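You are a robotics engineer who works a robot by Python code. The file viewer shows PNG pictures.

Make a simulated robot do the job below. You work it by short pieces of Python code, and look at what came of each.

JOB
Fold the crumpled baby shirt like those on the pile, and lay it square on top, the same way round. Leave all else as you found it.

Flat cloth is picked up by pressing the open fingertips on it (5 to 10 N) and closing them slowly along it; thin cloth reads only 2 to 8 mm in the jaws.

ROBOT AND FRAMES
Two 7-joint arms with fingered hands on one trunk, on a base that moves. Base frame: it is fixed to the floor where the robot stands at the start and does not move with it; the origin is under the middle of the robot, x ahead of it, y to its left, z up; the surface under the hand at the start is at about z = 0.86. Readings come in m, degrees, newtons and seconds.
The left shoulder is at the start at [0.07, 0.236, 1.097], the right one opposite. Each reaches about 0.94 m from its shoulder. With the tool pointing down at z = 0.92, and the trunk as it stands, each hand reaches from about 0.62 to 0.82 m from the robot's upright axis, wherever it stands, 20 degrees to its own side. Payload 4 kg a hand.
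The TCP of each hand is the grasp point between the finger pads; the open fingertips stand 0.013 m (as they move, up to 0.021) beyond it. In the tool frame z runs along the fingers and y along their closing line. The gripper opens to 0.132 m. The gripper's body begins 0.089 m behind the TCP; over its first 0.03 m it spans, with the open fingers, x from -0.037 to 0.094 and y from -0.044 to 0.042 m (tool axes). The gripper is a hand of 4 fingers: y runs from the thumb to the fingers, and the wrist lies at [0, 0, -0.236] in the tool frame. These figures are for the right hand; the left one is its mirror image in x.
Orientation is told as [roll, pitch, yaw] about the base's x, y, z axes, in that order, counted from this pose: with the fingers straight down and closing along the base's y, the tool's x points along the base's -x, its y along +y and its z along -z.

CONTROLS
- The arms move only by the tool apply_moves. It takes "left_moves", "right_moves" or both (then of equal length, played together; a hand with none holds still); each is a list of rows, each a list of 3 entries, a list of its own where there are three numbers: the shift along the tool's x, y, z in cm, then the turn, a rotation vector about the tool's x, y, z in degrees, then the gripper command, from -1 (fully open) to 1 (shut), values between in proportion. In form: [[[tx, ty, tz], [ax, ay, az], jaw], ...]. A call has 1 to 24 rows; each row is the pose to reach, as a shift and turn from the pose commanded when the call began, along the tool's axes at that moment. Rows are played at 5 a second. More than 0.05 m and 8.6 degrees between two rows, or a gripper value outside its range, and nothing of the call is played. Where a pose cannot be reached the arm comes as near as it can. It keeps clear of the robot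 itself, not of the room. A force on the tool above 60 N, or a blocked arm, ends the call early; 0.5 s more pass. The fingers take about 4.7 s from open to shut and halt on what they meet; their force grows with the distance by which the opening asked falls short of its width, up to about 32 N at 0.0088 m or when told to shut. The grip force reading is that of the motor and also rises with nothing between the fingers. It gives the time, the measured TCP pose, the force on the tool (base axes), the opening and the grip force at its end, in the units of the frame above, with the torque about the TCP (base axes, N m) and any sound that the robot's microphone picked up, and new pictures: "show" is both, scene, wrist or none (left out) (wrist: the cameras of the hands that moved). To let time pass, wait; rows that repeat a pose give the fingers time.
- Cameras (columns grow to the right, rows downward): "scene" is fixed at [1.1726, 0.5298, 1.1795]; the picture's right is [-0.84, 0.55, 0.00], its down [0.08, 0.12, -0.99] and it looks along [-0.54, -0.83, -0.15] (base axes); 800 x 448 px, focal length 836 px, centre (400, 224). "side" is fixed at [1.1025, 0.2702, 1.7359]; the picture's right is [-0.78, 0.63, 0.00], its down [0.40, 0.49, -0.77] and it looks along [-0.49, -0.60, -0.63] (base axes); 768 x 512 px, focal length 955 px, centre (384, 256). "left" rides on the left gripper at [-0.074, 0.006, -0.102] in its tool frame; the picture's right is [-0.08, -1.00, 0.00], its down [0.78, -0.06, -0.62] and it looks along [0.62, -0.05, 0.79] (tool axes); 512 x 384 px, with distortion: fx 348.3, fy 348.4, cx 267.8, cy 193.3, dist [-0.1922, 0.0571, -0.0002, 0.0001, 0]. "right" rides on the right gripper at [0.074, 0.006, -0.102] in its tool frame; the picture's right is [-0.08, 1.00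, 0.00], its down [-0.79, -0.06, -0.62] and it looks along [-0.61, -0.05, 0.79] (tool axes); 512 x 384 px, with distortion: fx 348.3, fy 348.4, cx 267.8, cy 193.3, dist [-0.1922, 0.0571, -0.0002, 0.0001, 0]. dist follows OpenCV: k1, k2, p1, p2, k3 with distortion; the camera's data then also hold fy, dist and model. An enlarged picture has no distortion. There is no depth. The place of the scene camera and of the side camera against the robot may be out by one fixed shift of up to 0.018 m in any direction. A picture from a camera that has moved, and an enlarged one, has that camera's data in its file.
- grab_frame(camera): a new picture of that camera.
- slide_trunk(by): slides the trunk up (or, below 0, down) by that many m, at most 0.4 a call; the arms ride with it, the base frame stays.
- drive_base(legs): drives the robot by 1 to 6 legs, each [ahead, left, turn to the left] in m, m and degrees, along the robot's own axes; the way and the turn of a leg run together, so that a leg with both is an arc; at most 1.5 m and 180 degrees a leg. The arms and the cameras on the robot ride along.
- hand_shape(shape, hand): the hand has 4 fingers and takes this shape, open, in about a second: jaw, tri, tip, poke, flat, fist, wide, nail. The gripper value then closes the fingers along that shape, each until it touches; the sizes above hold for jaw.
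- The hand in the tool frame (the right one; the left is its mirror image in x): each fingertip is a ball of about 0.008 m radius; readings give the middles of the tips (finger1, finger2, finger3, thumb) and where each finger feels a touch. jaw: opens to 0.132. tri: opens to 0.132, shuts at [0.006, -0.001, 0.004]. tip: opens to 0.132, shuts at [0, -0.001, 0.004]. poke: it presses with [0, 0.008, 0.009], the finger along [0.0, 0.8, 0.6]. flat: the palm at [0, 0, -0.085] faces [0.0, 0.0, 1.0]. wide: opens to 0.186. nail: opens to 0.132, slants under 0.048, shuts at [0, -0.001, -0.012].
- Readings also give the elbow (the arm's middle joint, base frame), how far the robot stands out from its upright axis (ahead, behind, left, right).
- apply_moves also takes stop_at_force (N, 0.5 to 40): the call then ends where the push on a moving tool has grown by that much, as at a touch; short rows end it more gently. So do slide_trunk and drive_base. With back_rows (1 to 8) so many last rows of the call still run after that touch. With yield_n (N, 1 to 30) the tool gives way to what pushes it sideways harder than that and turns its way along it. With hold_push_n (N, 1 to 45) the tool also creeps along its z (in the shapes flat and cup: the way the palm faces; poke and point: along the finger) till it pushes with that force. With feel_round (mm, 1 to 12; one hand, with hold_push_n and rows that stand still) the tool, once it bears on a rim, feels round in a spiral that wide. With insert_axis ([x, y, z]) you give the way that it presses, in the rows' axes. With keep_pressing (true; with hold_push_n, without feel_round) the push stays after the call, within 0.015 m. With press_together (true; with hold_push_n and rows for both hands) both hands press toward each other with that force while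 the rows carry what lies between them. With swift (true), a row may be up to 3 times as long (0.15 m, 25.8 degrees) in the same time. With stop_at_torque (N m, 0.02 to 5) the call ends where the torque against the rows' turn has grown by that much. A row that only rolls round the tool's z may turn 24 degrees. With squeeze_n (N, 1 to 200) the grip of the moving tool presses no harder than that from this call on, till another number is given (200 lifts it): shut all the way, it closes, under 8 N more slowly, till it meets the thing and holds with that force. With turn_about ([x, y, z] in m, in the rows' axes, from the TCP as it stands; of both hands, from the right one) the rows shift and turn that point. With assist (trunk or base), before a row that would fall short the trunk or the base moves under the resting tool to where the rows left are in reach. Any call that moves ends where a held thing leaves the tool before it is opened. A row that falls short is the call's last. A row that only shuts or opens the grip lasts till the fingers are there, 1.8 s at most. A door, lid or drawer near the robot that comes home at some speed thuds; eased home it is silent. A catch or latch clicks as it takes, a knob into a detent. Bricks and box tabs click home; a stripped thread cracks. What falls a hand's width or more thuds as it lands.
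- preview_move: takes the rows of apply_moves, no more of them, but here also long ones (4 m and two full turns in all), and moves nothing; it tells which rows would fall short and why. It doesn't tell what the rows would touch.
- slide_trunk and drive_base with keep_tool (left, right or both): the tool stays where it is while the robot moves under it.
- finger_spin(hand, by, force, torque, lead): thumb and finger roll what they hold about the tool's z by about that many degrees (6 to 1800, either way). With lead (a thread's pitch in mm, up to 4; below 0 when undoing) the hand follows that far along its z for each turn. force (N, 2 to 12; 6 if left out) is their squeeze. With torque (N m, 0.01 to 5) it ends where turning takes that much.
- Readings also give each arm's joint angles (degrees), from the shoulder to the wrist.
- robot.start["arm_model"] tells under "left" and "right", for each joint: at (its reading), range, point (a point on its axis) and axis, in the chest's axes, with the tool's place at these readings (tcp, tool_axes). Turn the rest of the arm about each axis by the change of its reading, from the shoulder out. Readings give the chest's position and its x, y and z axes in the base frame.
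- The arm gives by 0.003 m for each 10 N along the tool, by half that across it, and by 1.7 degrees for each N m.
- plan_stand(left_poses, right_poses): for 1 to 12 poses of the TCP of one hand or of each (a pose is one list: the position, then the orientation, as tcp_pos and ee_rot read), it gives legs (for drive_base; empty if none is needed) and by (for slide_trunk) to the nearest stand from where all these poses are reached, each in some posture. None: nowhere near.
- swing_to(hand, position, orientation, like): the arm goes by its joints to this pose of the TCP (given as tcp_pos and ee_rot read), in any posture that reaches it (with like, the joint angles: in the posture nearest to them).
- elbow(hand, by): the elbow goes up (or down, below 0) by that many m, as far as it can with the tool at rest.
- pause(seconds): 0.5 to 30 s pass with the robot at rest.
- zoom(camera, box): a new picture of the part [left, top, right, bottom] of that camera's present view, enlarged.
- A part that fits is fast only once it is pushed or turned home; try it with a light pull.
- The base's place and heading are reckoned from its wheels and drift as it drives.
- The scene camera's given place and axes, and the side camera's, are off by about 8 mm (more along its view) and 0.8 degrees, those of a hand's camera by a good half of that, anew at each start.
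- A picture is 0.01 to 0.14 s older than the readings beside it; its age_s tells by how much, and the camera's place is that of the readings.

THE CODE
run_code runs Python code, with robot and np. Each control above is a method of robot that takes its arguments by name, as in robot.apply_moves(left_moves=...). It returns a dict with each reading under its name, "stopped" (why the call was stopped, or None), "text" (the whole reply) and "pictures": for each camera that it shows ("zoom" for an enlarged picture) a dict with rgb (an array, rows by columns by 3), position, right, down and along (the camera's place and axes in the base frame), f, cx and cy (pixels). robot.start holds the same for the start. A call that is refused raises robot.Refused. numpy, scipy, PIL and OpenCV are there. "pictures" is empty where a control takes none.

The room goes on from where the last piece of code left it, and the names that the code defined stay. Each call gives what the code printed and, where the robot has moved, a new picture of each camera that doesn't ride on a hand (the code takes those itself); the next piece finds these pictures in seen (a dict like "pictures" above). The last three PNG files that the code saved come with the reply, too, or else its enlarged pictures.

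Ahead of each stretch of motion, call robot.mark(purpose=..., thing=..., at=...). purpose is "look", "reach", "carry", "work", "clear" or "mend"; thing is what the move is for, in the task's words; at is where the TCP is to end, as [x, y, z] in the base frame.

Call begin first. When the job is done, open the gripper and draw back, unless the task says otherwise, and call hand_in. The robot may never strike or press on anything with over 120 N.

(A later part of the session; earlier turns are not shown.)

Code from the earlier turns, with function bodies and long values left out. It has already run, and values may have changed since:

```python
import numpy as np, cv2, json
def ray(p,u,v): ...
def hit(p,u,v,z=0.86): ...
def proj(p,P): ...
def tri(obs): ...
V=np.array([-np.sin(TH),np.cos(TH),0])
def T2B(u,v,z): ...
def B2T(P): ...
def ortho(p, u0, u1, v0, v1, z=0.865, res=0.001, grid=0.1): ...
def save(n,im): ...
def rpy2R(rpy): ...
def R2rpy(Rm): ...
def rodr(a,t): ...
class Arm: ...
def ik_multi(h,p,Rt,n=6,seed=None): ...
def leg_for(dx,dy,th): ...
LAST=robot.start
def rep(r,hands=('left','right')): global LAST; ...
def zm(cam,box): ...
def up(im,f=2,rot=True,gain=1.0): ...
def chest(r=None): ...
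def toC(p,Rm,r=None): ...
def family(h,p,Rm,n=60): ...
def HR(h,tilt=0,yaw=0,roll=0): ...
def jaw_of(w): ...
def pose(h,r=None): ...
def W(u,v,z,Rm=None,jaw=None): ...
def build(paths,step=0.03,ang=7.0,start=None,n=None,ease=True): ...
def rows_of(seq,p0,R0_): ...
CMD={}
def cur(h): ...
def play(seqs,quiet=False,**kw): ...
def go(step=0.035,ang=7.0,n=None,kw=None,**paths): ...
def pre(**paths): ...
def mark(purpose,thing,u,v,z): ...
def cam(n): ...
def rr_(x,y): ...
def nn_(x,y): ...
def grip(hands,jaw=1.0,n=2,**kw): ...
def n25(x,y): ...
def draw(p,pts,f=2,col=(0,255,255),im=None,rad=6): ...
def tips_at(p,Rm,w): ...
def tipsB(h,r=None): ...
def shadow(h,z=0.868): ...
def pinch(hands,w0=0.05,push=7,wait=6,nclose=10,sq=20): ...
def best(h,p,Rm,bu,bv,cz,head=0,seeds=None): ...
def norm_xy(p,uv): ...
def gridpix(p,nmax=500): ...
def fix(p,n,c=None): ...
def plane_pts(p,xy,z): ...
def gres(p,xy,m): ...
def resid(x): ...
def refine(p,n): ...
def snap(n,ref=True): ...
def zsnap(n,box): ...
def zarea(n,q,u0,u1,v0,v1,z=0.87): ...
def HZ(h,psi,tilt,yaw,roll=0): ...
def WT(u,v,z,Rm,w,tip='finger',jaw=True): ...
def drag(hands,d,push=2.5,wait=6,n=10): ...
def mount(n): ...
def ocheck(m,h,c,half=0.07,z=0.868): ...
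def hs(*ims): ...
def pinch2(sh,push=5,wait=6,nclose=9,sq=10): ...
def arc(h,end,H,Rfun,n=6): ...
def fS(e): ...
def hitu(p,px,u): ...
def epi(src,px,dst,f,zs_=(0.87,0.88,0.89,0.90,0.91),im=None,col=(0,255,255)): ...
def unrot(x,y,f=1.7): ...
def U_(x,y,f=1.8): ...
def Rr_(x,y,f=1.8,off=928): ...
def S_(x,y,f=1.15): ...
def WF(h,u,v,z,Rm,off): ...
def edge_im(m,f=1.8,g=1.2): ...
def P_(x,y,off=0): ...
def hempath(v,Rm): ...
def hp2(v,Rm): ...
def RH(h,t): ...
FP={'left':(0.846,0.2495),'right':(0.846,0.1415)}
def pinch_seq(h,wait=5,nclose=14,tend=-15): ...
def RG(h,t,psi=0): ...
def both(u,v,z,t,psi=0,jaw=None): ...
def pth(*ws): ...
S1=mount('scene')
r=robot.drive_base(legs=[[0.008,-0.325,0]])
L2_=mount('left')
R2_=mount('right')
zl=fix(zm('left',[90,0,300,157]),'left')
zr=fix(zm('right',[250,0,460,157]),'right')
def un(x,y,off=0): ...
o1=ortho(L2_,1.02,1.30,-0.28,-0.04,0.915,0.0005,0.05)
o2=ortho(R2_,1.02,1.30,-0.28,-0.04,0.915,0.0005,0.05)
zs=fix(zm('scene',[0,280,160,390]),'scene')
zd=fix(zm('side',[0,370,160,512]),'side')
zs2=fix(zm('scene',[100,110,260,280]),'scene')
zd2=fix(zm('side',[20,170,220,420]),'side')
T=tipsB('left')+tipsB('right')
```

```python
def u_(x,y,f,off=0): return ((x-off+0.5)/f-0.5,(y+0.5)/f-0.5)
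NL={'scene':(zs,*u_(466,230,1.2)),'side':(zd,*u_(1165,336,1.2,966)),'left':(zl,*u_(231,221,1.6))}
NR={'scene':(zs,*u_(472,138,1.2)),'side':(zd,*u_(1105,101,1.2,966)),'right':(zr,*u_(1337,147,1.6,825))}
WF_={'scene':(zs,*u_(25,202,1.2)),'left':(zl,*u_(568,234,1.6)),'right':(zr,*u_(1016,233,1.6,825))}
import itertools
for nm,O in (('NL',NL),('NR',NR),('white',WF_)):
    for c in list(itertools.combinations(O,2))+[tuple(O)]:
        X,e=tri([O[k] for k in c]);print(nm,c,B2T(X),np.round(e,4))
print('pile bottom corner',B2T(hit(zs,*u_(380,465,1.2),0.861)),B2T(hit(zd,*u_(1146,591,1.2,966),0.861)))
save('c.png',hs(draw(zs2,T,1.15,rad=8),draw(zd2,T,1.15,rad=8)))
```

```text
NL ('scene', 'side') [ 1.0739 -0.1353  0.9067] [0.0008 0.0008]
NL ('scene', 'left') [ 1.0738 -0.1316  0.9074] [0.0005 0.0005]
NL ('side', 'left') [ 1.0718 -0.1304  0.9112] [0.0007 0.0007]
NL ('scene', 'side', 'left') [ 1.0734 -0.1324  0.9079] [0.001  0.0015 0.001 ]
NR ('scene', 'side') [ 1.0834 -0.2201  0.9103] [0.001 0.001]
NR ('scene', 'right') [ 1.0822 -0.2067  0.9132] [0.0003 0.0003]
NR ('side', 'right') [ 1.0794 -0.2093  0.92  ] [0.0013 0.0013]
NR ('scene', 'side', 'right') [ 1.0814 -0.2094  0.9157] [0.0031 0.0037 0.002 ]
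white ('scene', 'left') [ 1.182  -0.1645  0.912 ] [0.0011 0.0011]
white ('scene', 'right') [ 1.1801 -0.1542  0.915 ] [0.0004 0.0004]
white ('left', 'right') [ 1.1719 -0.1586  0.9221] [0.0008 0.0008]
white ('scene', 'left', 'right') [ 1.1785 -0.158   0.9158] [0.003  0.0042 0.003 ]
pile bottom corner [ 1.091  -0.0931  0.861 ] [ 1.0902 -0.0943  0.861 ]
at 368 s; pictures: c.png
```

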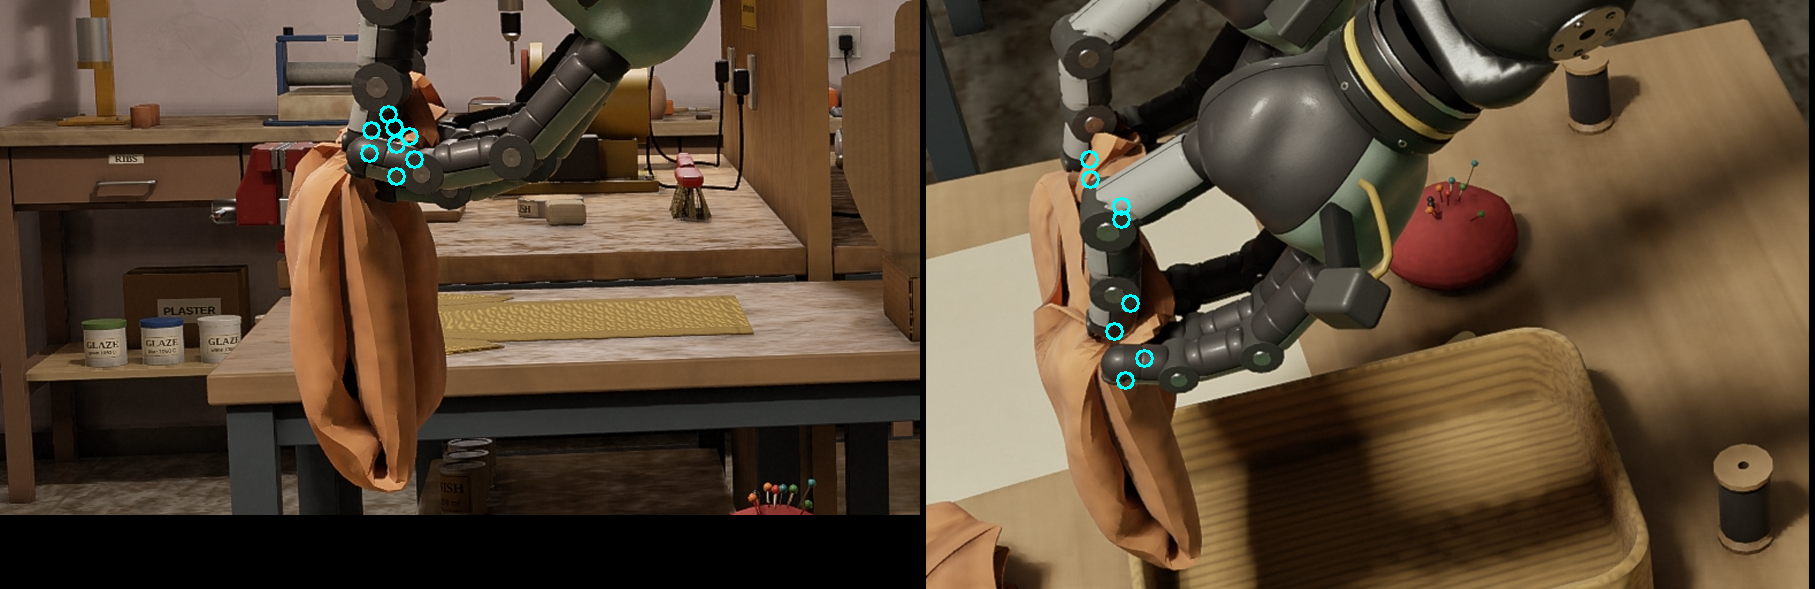

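```python
X,e=tri([(zs2,*u_(392,490,1.15)),(zd2,*u_(1185,568,1.15,926))]);print('fold tip left',B2T(X),e)
X,e=tri([(zs2,*u_(365,155,1.15)),(zd2,*u_(1122,363,1.15,926))]);print('outer tip seen',B2T(X),e,'told',B2T(T[0]))
PSI=6.3;N0=np.array([1.0775,-0.1695]);AX=np.array([np.cos(np.radians(PSI)),np.sin(np.radians(PSI))]);AY=np.array([-AX[1],AX[0]])
HV=0.0525
def PS_(s,z,t,jaw=None,y=0):
    c=N0+AX*s+AY*y;return both(c[0],c[1],z,t,PSI,jaw)
bu,bv,_=B2T(np.r_[LAST['robot x, y, heading'][:2],0]);print(bu,bv)
for s,z,t in ((0.15,1.06,70),(0.16,1.06,70),(0.16,1.06,80),(0.17,1.06,80),(0.16,1.05,75),(0.14,1.03,70),(0.1,0.99,60),(0.024,0.936,40),(0.024,0.936,30),(0.024,0.936,20)):
    w=PS_(s,z,t);print(s,z,t,[best(h,w[h][0],w[h][1],bu,bv,1.216,-0.7,seeds=[LAST[h+'_joint angles']]) for h in w])
for s,t in ((0.16,75),(0.165,80),(0.17,80)):
    pre(**pth(PS_(0.05,1.11,62),PS_(s,1.075,t),PS_(s,1.05,t),PS_(0.1,0.99,60),PS_(0.024,0.936,40)))
```

```text
fold tip left [ 0.9957 -0.0967  0.9791] [0.0004578840215759412, 0.000457884021575957]
outer tip seen [ 0.9989 -0.091   1.1095] [0.0011169478829266978, 0.001116947882926411] told [ 0.9975 -0.0789  1.111 ]
0.2384880298233947 -0.18275368568364256
0.15 1.06 70 [(18, array([ 83,  -1, -78,  20, -14, -22, -97])), (-24, array([  86,  -13, -136,    3,   -9,   10,  -49]))]
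0.16 1.06 70 [(-6, array([  82,   -9,  -45,    6,   -3,  -19, -134])), (-33, array([  86,  -13, -143,    3,   -7,   11,  -42]))]
0.16 1.06 80 [(9, array([ 80,  -6, -86,  11,   0, -16, -95])), (-26, array([ 81, -11, -98,   5,  -2,  -1, -88]))]
0.17 1.06 80 [(-10, array([ 80,  -8, -86,   6,   0, -13, -95])), (-37, array([  82,  -11, -102,    4,   -2,    0,  -84]))]
0.16 1.05 75 [(-3, array([  80,   -6,  -70,   10,   -3,  -17, -110])), (-30, array([  83,  -12, -109,    3,   -7,    2,  -77]))]
0.14 1.03 70 [(26, array([ 81,   3, -83,  28, -12, -25, -92])), (-18, array([  83,  -12, -115,    3,  -11,    5,  -71]))]
0.1 0.99 60 [(30, array([  87,    7, -101,   40,  -28,  -23,  -65])), (8, array([ 84,  -8, -91,  10, -24,  -3, -91]))]
0.024 0.936 40 [(31, array([  90,    8, -100,   45,  -49,  -14,  -53])), (23, array([ 86,   0, -87,  26, -48,  -8, -84]))]
0.024 0.936 30 [(15, array([  93,   -8, -127,   18,  -49,   22,  -44])), (-11, array([  95,  -10, -146,   23,  -28,   36,  -36]))]
0.024 0.936 20 [(-21, array([  91,  -12, -146,    8,  -44,   47,  -32])), (-40, array([  96,   -9, -146,   23,  -30,   45,  -34]))]
preview: left hand would fall short: row 2, 3 (row 2: the arm is stretched; short by 0.006 m and 1.0 degrees; another posture of the arm reaches the last pose; with assist the robot looks for a place from which the rows are in reach)
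right hand would fall short: row 2, 3, 4 (row 2: joint 3 at its end (1 is at the shoulder); short by 0.03 m and 3.0 degrees; another posture of the arm reaches the last pose; with assist the robot looks for a place from which the rows are in reach)
left fingertips at the last pose, as now bent (base frame): [[0.998, -0.463, 0.932], [0.984, -0.483, 0.923], [0.981, -0.506, 0.934], [0.994, -0.485, 0.939]]
right fingertips at the last pose, as now bent (base frame): [[0.964, -0.609, 0.932], [0.959, -0.585, 0.922], [0.965, -0.563, 0.932], [0.971, -0.586, 0.939]]
preview: left hand would fall short: row 2, 3 (row 2: the arm is stretched; short by 0.008 m and 1.0 degrees; another posture of the arm reaches the last pose; with assist the robot looks for a place from which the rows are in reach)
right hand would fall short: row 2, 3, 4 (row 2: the arm is stretched; short by 0.032 m and 5.0 degrees; another posture of the arm reaches the last pose; with assist the robot looks for a place from which the rows are in reach)
left fingertips at the last pose, as now bent (base frame): [[0.998, -0.463, 0.932], [0.984, -0.483, 0.923], [0.981, -0.506, 0.934], [0.994, -0.485, 0.939]]
right fingertips at the last pose, as now bent (base frame): [[0.964, -0.609, 0.932], [0.959, -0.585, 0.922], [0.965, -0.563, 0.932], [0.971, -0.586, 0.939]]
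preview: left hand would fall short: row 2, 3 (row 2: the arm is stretched; short by 0.013 m and 2.0 degrees; another posture of the arm reaches the last pose; with assist the robot looks for a place from which the rows are in reach)
right hand would fall short: row 2, 3, 4 (row 2: the arm is stretched; short by 0.038 m and 5.0 degrees; another posture of the arm reaches the last pose; with assist the robot looks for a place from which the rows are in reach)
left fingertips at the last pose, as now bent (base frame): [[0.998, -0.463, 0.932], [0.984, -0.483, 0.923], [0.981, -0.506, 0.934], [0.994, -0.485, 0.939]]
right fingertips at the last pose, as now bent (base frame): [[0.964, -0.609, 0.932], [0.959, -0.585, 0.922], [0.965, -0.563, 0.932], [0.971, -0.586, 0.939]]
at 368 s; pictures: scene, side
```

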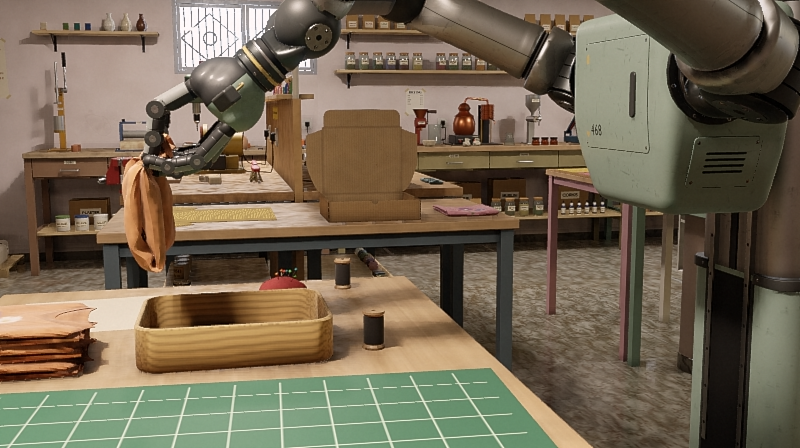

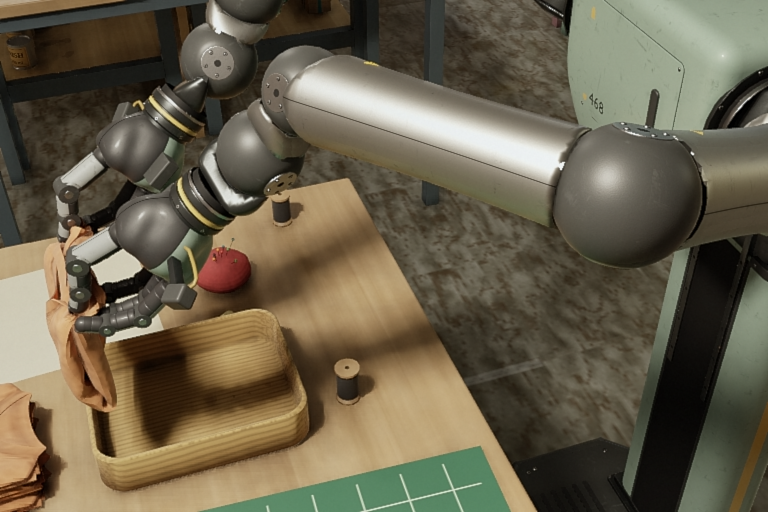

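```python
def reach_s(h,bu,bv,cz,hd,t=82,z=1.05):
    lo,hi=0.10,0.22
    for _ in range(7):
        s=(lo+hi)/2;w=PS_(s,z,t)[h]
        m=best(h,w[0],w[1],bu,bv,cz,hd,seeds=[[85,0,-90,30,-10,-10,-90]])[0]
        if m>=6: lo=s
        else: hi=s
    return round(lo,3)
for bu_,bv_,cz,hd in ((0.2385,-0.183,1.216,-0.7),(0.2385,-0.183,1.10,-0.7),(0.2385,-0.183,1.05,-0.7),(0.252,-0.183,1.10,-0.7),(0.252,-0.183,1.10,2),(0.252,-0.16,1.10,-0.7),(0.252,-0.14,1.10,-0.7),(0.252,-0.16,1.10,1),(0.2385,-0.183,1.10,2.5)):
    print(bu_,bv_,cz,hd,[[reach_s(h,bu_,bv_,cz,hd,t) for h in ('left','right')] for t in (75,88)])
save('a.png',zm('side',[400,300,768,512])['rgb'])
```

```text
0.2385 -0.183 1.216 -0.7 [[0.158, 0.132], [0.156, 0.13]]
0.2385 -0.183 1.1 -0.7 [[0.167, 0.137], [0.174, 0.147]]
0.2385 -0.183 1.05 -0.7 [[0.164, 0.132], [0.175, 0.148]]
0.252 -0.183 1.1 -0.7 [[0.181, 0.15], [0.187, 0.161]]
0.252 -0.183 1.1 2 [[0.168, 0.161], [0.175, 0.172]]
0.252 -0.16 1.1 -0.7 [[0.175, 0.155], [0.182, 0.166]]
0.252 -0.14 1.1 -0.7 [[0.17, 0.16], [0.177, 0.168]]
0.252 -0.16 1.1 1 [[0.167, 0.163], [0.174, 0.172]]
0.2385 -0.183 1.1 2.5 [[0.152, 0.15], [0.159, 0.161]]
at 368 s; pictures: a.png
```

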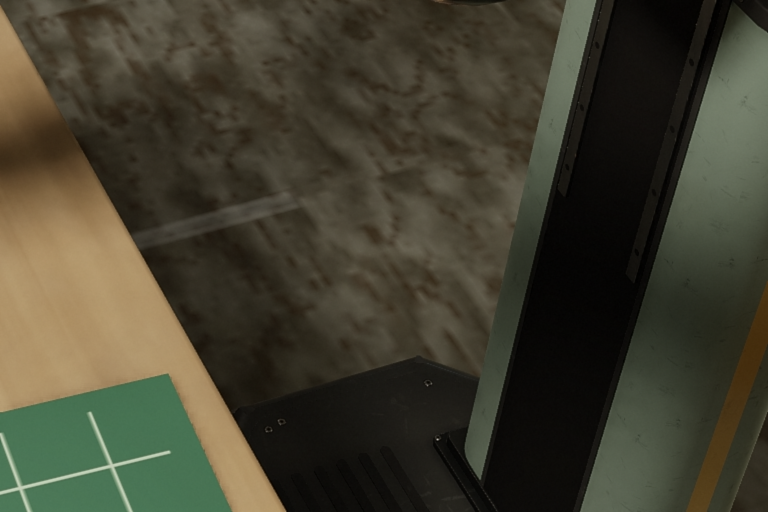

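```python
w=PS_(0.06,1.095,80)
path=pth(PS_(-0.02,1.108,65),w)
pre(**path)
mark('carry','folded baby shirt',*(N0+AX*0.06),1.095)
r=go(**path,n=10)
r=robot.slide_trunk(by=-0.115,keep_tool='both');rep(r)
r=robot.drive_base(legs=[leg_for(0.0135,0.0,2.7)],keep_tool='both');rep(r);CMD.clear()
print([l for l in r['text'].split('\n') if not l.startswith(('t:','left_','right_'))])
print(B2T(np.r_[LAST['robot x, y, heading'][:2],0]))
L3=mount('left');R3=mount('right');S3=mount('scene');D3=mount('side')
save('b.png',hs(up(L3['rgb'],1.6,gain=1.0),up(R3['rgb'],1.6,gain=1.0)))
zs3=fix(zm('scene',[0,130,200,390]),'scene');save('c.png',draw(zs3,tipsB('left')+tipsB('right'),1.5))
```

```text
preview: every row is in reach
left fingertips at the last pose, as now bent (base frame): [[1.035, -0.472, 1.095], [1.028, -0.494, 1.082], [1.018, -0.515, 1.091], [1.026, -0.494, 1.1]]
right fingertips at the last pose, as now bent (base frame): [[1.0, -0.618, 1.095], [1.004, -0.596, 1.08], [1.004, -0.572, 1.089], [1.003, -0.594, 1.101]]
t 371.4 stopped None base [0.1614, -0.2536, -20.7] chest z 1.2163
  left uvz [ 1.1315 -0.114   1.0951] rpyT [-79.6  -1.   88.1] F [0.9, 0.1, 1.0] open 0.0006 gf 13.9 q [ 104.   14. -124.   70.  -17.  -44.  -46.]
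  right uvz [ 1.1432 -0.2174  1.0954] rpyT [-79.4   5.  105.1] F [0.1, 0.4, -0.4] open 0.0009 gf 13.7 q [ 102.   14. -124.   66.   -3.  -29.  -61.]
  >> ["left joints allow a turn about the tool's z of: [150.0, -300.0]", "right joints allow a turn about the tool's z of: [300.0, -130.0]"]
t 373.9 stopped None base [0.1614, -0.2536, -20.7] chest z 1.1023
  left uvz [ 1.1313 -0.1134  1.0958] rpyT [-79.6  -1.   88.1] F [1.1, 0.1, 1.1] open 0.0006 gf 13.7 q [ 113.   15. -117.   70.  -28.  -37.  -44.]
  right uvz [ 1.1434 -0.217   1.0959] rpyT [-79.4   5.  105. ] F [0.5, 0.6, -0.3] open 0.0009 gf 14.5 q [ 111.   15. -119.   66.  -14.  -24.  -58.]
t 375.6 stopped None base [0.1749, -0.2548, -17.7] chest z 1.1021
  left uvz [ 1.1325 -0.1133  1.0946] rpyT [-79.9  -1.   88.2] F [0.9, 0.2, 1.0] open 0.0006 gf 13.6 q [ 113.   12. -116.   71.  -28.  -38.  -44.]
  right uvz [ 1.1441 -0.2169  1.0946] rpyT [-79.3   4.9 105. ] F [0.0, 0.4, -0.5] open 0.0009 gf 14.2 q [ 113.   21. -119.   74.  -16.  -28.  -58.]
['trunk travel left (down, up): [-0.582, 0.358]', 'robot x, y, heading: [0.1749, -0.2548, -17.7]', 'stands out: [0.91, 0.29, 0.36, 0.42]', 'chest position: [0.1805, -0.2553, 1.1021]', 'chest axes: [[0.9515, -0.3075, -0.0051], [0.3075, 0.9516, 0.0003], [0.0048, -0.0019, 1.0]]']
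[ 0.2515 -0.1796  0.    ]
at 376 s; pictures: scene, side, b.png, c.png
```

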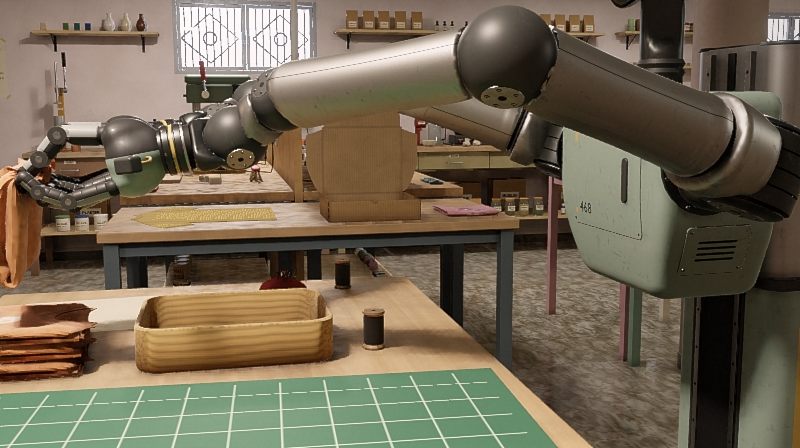

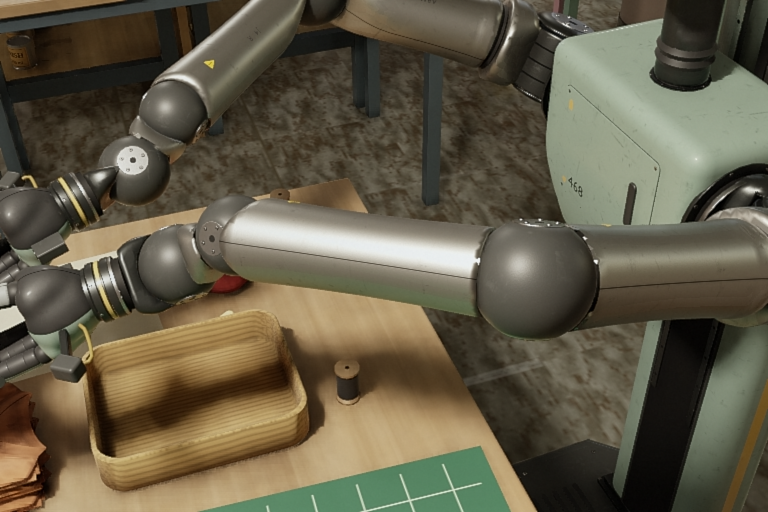

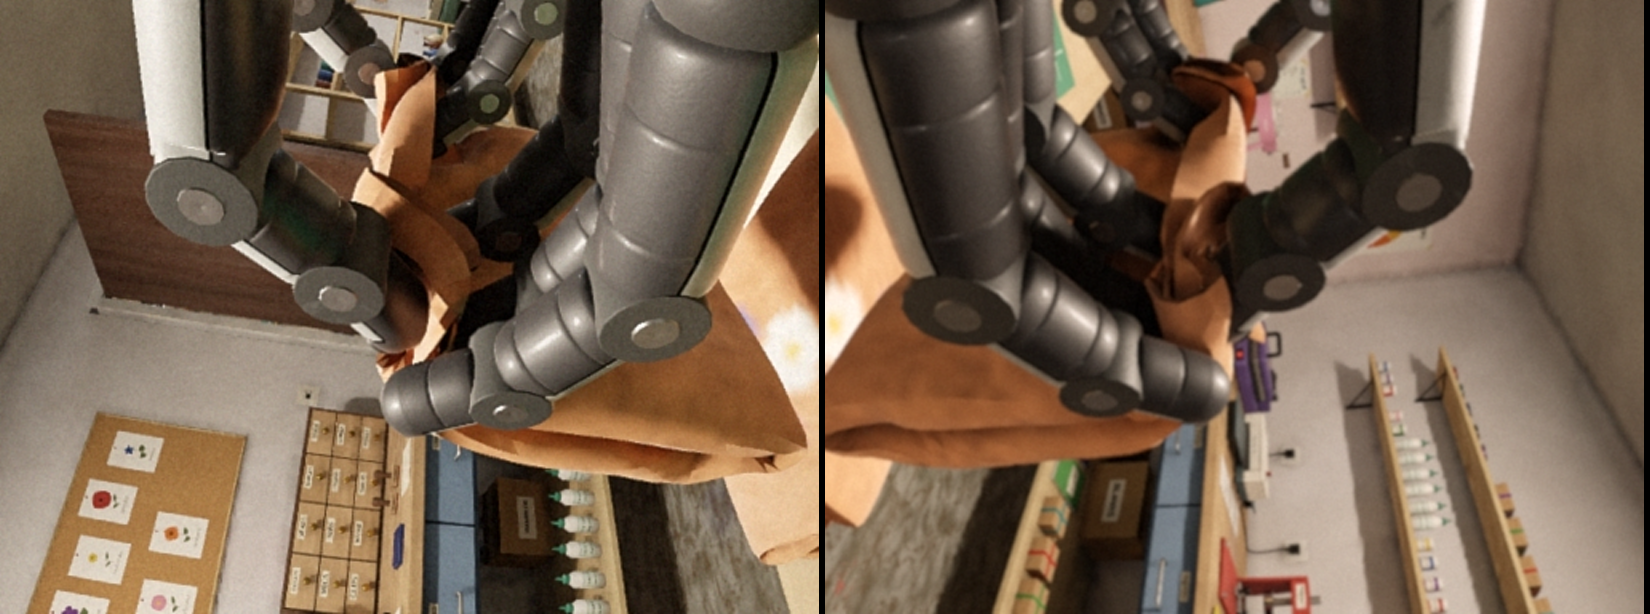

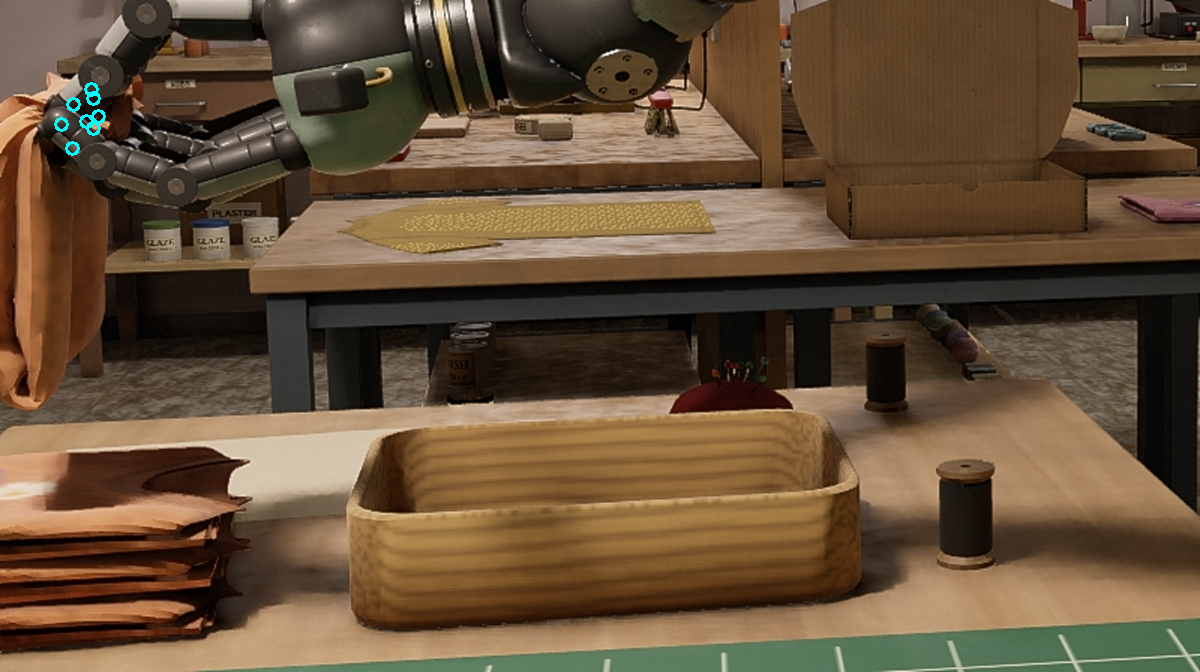

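```python
def SY(P):
    q=B2T(P);d=q[:2]-N0;return np.round([d@AX,d@AY,q[2]],4)
X,e=tri([(zs3,*u_(27,408,1.5)),(L3,*un(795,460))]);print('fold tip left',SY(X),e)
for h in FP: print(h,SY(pose(h)[0]))
for v in (-0.085,-0.095,-0.105):
    o,d=ray(zs3,*u_(27,408,1.5));t=(v-o@V)/(d@V);print(v,SY(o+d*t))
for nm,c,px in (('L far-left corner',L3,un(765,561)),('R far-right corner',R3,un(866,523,825)),('L white',L3,un(794,349)),('R white',R3,un(828,330,825))):
    print(nm,[SY(hit(c,*px,z)) for z in (0.91,0.915)])
lay=pth(PS_(0.12,1.085,80),PS_(0.152,1.064,80),PS_(0.150,1.046,78),PS_(0.130,1.028,72),PS_(0.095,0.995,60),PS_(0.055,0.96,48))
pre(**lay)
```

```text
fold tip left [0.0873 0.062  0.9669] [0.0012278612153982485, 0.001227861215398075]
left [0.0608 0.0498 1.0946]
right [ 0.061  -0.0544  1.0946]
-0.085 [0.0866 0.0755 0.9703]
-0.095 [0.0879 0.0653 0.9683]
-0.105 [0.0891 0.0551 0.9663]
L far-left corner [array([0.1675, 0.0616, 0.91  ]), array([0.1627, 0.0636, 0.915 ])]
R far-right corner [array([ 0.1793, -0.0574,  0.91  ]), array([ 0.1744, -0.0596,  0.915 ])]
L white [array([ 0.1052, -0.0099,  0.91  ]), array([ 0.1018, -0.0062,  0.915 ])]
R white [array([0.1076, 0.0024, 0.91  ]), array([ 0.1043, -0.0012,  0.915 ])]
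preview: every row is in reach
left fingertips at the last pose, as now bent (base frame): [[1.029, -0.468, 0.957], [1.016, -0.488, 0.947], [1.012, -0.511, 0.958], [1.024, -0.49, 0.964]]
right fingertips at the last pose, as now bent (base frame): [[0.993, -0.614, 0.958], [0.99, -0.591, 0.947], [0.996, -0.568, 0.956], [1.0, -0.592, 0.964]]
at 376 s; pictures: scene, side
```

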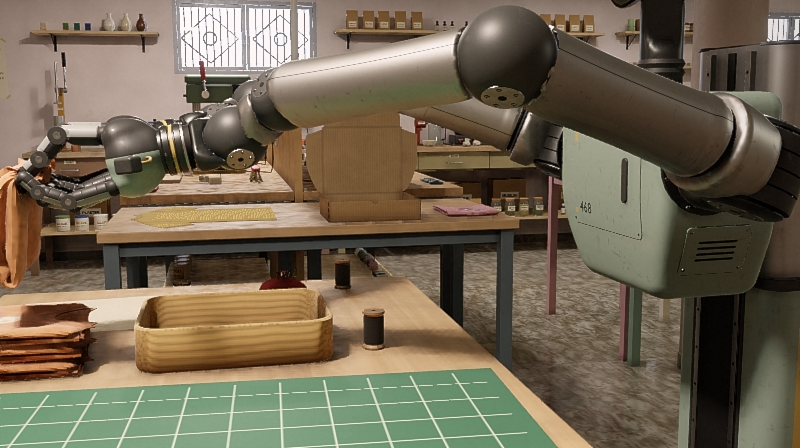

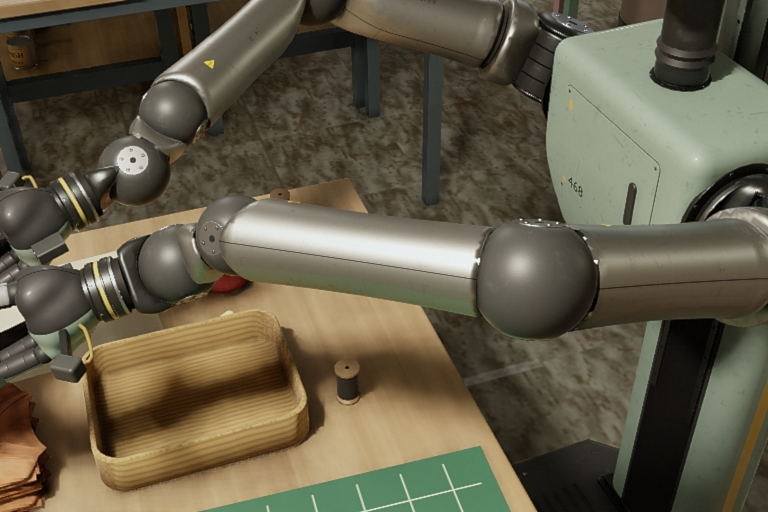

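```python
Y=0.001
lay=pth(PS_(0.115,1.083,80,y=Y),PS_(0.143,1.062,80,y=Y),PS_(0.142,1.044,79,y=Y),PS_(0.114,1.021,72,y=Y),PS_(0.082,0.995,62,y=Y),PS_(0.052,0.965,50,y=Y))
mark('carry','folded baby shirt',*(N0+AX*0.052),0.965)
r=go(**lay,step=0.016,n=24)
L4=mount('left');R4=mount('right')
for h in FP: print(h,SY(pose(h)[0]))
save('b.png',hs(up(L4['rgb'],1.6,gain=1.0),up(R4['rgb'],1.6,gain=1.0)))
zs4=fix(zm('scene',[0,240,200,390]),'scene');zd4=fix(zm('side',[0,300,200,512]),'side');save('c.png',hs(zs4['rgb'],zd4['rgb']))
```

```text
t 381.5 stopped None base [0.1749, -0.2548, -17.7] chest z 1.1021
  left uvz [ 1.1229 -0.1104  0.9656] rpyT [-50.2   3.4  88.7] F [0.9, -0.9, 0.7] open 0.0003 gf 14.4 q [ 105.    6. -108.   51.  -48.  -12.  -44.]
  right uvz [ 1.1345 -0.2142  0.966 ] rpyT [-49.6  -0.1 106.5] F [0.4, 0.3, -0.4] open 0.0 gf 14.6 q [ 107.   12. -114.   54.  -40.   -2.  -54.]
  >> ["left joints allow a turn about the tool's z of: [150.0, -360.0]", "right joints allow a turn about the tool's z of: [360.0, -140.0]"]
left [0.0516 0.0538 0.9656]
right [ 0.0517 -0.0507  0.966 ]
at 383 s; pictures: scene, side, b.png, c.png
```

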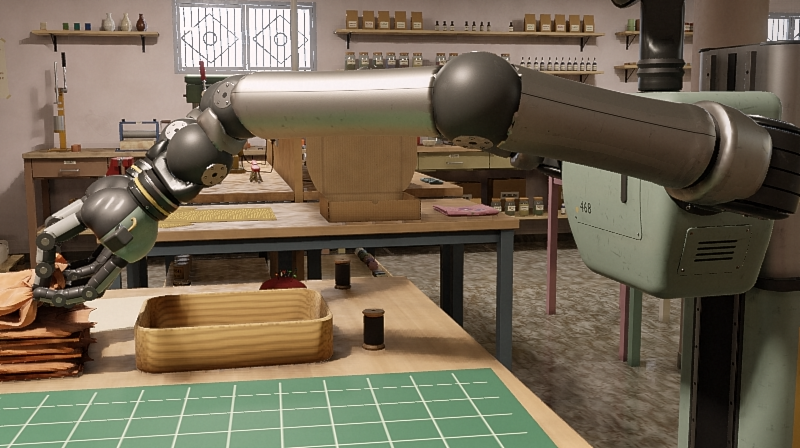

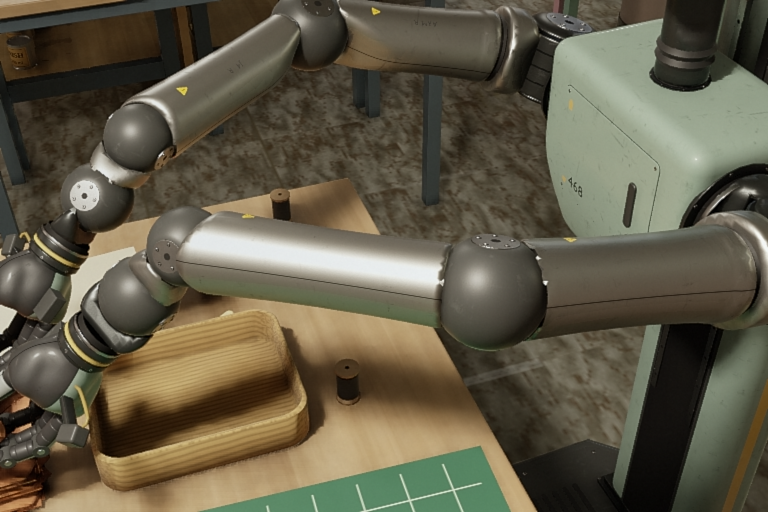

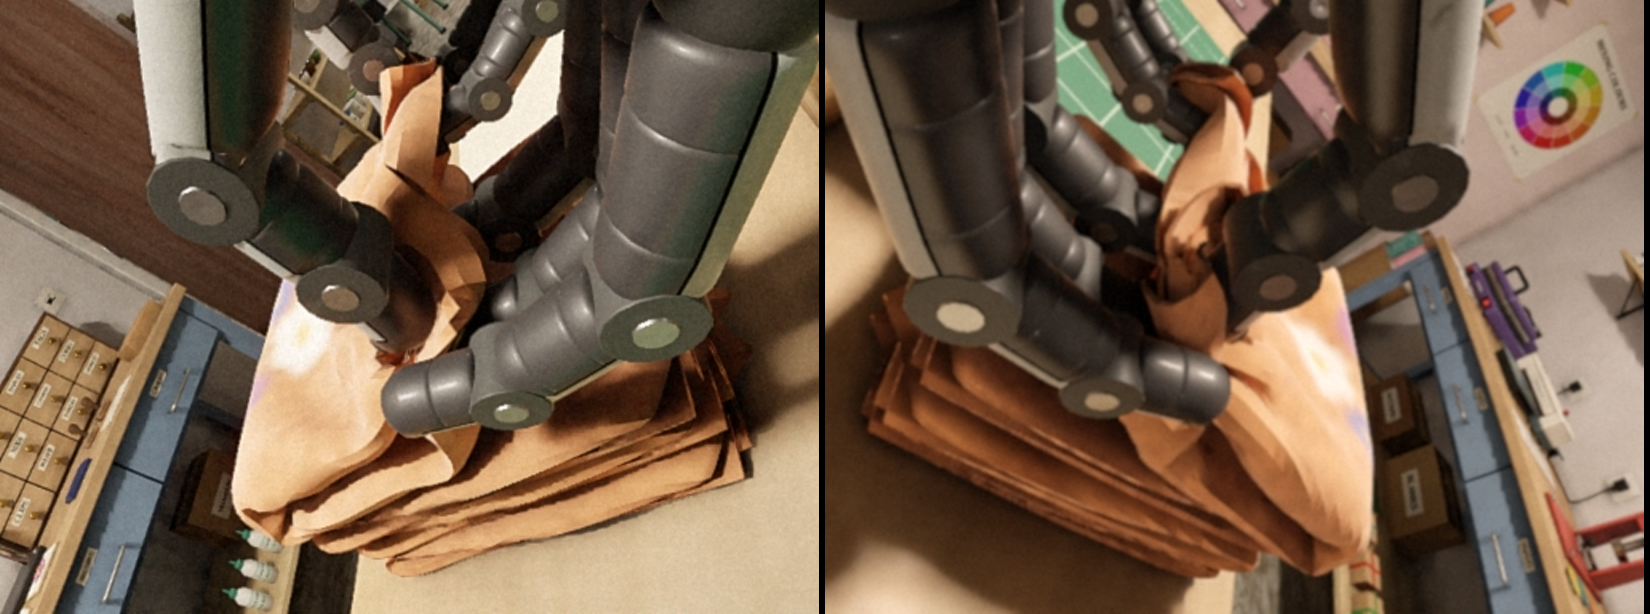

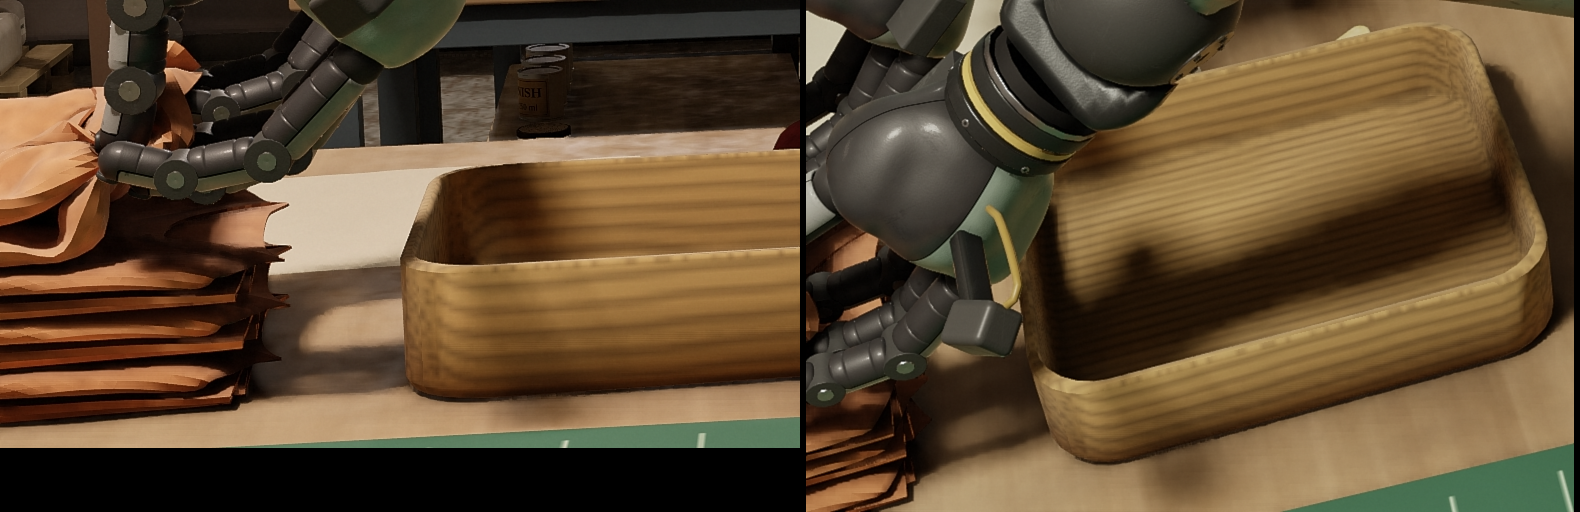

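```python
def PB(s,y,z): c=N0+AX*s+AY*y;return T2B(c[0],c[1],z)
def outline(p,f,zs_=(0.868,0.886,0.904,0.922),rot=True,s1=0.170,hw=0.074,s0=0.015,gain=1.0):
    im=up(p['rgb'],f,False,gain)
    for z in zs_:
        pts=[PB(s,y,z) for s,y in [(s,hw) for s in np.linspace(s0,s1,12)]+[(s1,y) for y in np.linspace(hw,-hw,12)]+[(s,-hw) for s in np.linspace(s1,s0,12)]]
        q=proj(p,pts);ok=q[:,2]>0.03;q=((q[:,:2]+.5)*f)
        for a,b,o in zip(q[:-1],q[1:],ok[:-1]&ok[1:]):
            if o and np.abs(np.r_[a,b]).max()<5000: cv2.line(im,tuple(int(x) for x in a),tuple(int(x) for x in b),(0,255,255) if z<0.92 else (255,0,255),1)
    return np.ascontiguousarray(im[::-1,::-1]) if rot else im
zl4=fix(zm('left',[160,0,400,180]),'left');zr4=fix(zm('right',[130,0,370,180]),'right')
save('a.png',hs(outline(zl4,1.6),outline(zr4,1.6)))
save('b.png',hs(up(zl4['rgb'],1.6),up(zr4['rgb'],1.6)))
```

```text
at 386 s; pictures: a.png, b.png
```

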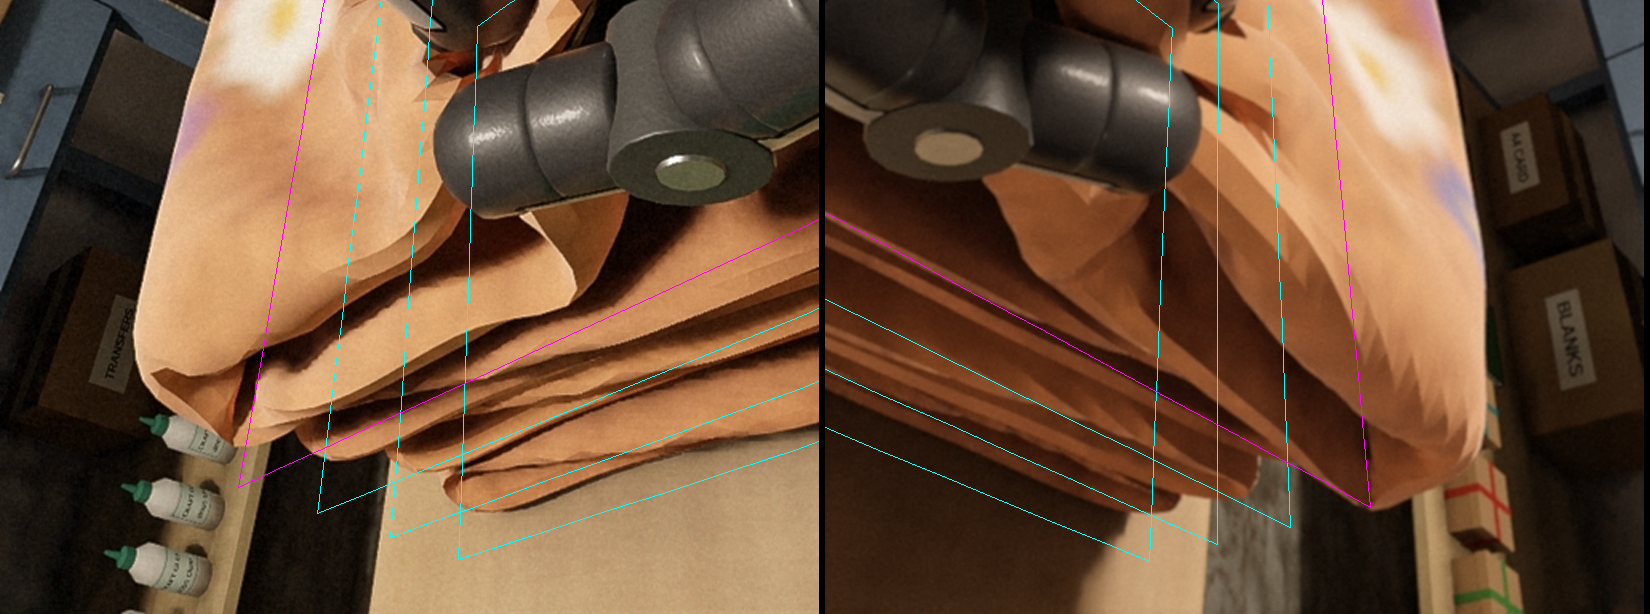

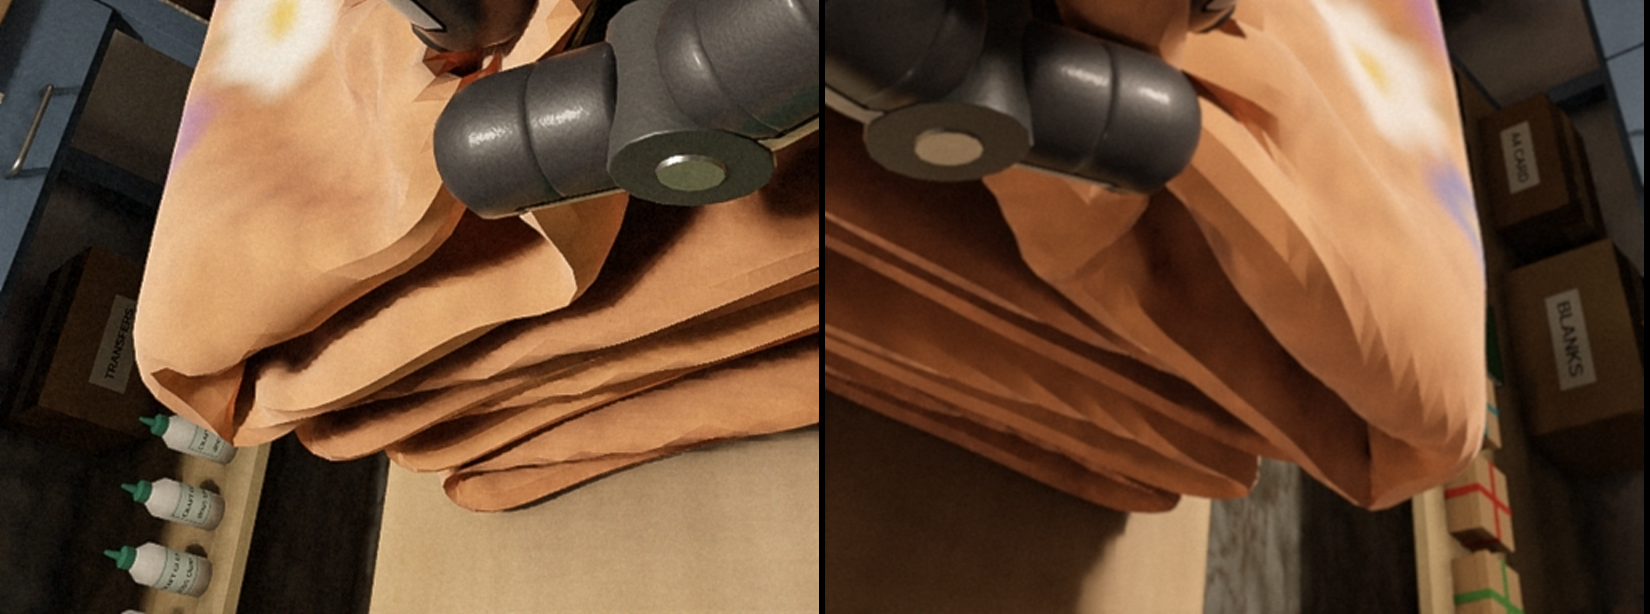

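```python
Y=0.003
lay=pth(PS_(0.036,0.951,45,y=0.002),PS_(0.025,0.938,40,y=Y))
pre(**lay)
mark('carry','folded baby shirt',*(N0+AX*0.025),0.938)
r=go(**lay,n=7)
L5=mount('left');R5=mount('right')
for h in FP: print(h,SY(pose(h)[0]),[SY(t) for t in tipsB(h)])
save('b.png',hs(up(L5['rgb'],1.6,gain=1.0),up(R5['rgb'],1.6,gain=1.0)))
zs5=fix(zm('scene',[0,255,150,390]),'scene');save('c.png',up(zs5['rgb'],1.5,False))
zl5=fix(zm('left',[160,40,460,265]),'left');zr5=fix(zm('right',[70,40,370,265]),'right')
save('a.png',hs(outline(zl5,1.6),outline(zr5,1.6)))
```

```text
preview: every row is in reach
left fingertips at the last pose, as now bent (base frame): [[1.001, -0.458, 0.934], [0.985, -0.478, 0.924], [0.984, -0.501, 0.935], [0.996, -0.481, 0.94]]
right fingertips at the last pose, as now bent (base frame): [[0.964, -0.605, 0.934], [0.96, -0.581, 0.923], [0.967, -0.559, 0.933], [0.971, -0.583, 0.939]]
t 387.4 stopped None base [0.1749, -0.2548, -17.7] chest z 1.1023
  left uvz [ 1.0964 -0.112   0.9393] rpyT [-40.1   4.4  89.1] F [0.4, -1.3, 2.4] open 0.0003 gf 13.7 q [ 104.    4. -106.   46.  -56.   -3.  -45.]
  right uvz [ 1.1078 -0.2168  0.9384] rpyT [-39.7  -1.7 106.1] F [0.4, 0.8, 2.1] open 0.0 gf 13.9 q [ 107.    9. -116.   50.  -47.    8.  -53.]
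  >> ["left joints allow a turn about the tool's z of: [160.0, -360.0]", "right joints allow a turn about the tool's z of: [360.0, -140.0]"]
left [0.0251 0.0551 0.9393] [array([0.0284, 0.0773, 0.9353]), array([0.0178, 0.0553, 0.9253]), array([0.0218, 0.0319, 0.937 ]), array([0.0304, 0.0549, 0.9425])]
right [ 0.0249 -0.0503  0.9384] [array([ 0.0282, -0.0733,  0.9351]), array([ 0.0195, -0.0517,  0.9252]), array([ 0.0204, -0.0274,  0.9345]), array([ 0.0301, -0.0492,  0.9398])]
at 388 s; pictures: scene, side, b.png, c.png, a.png
```

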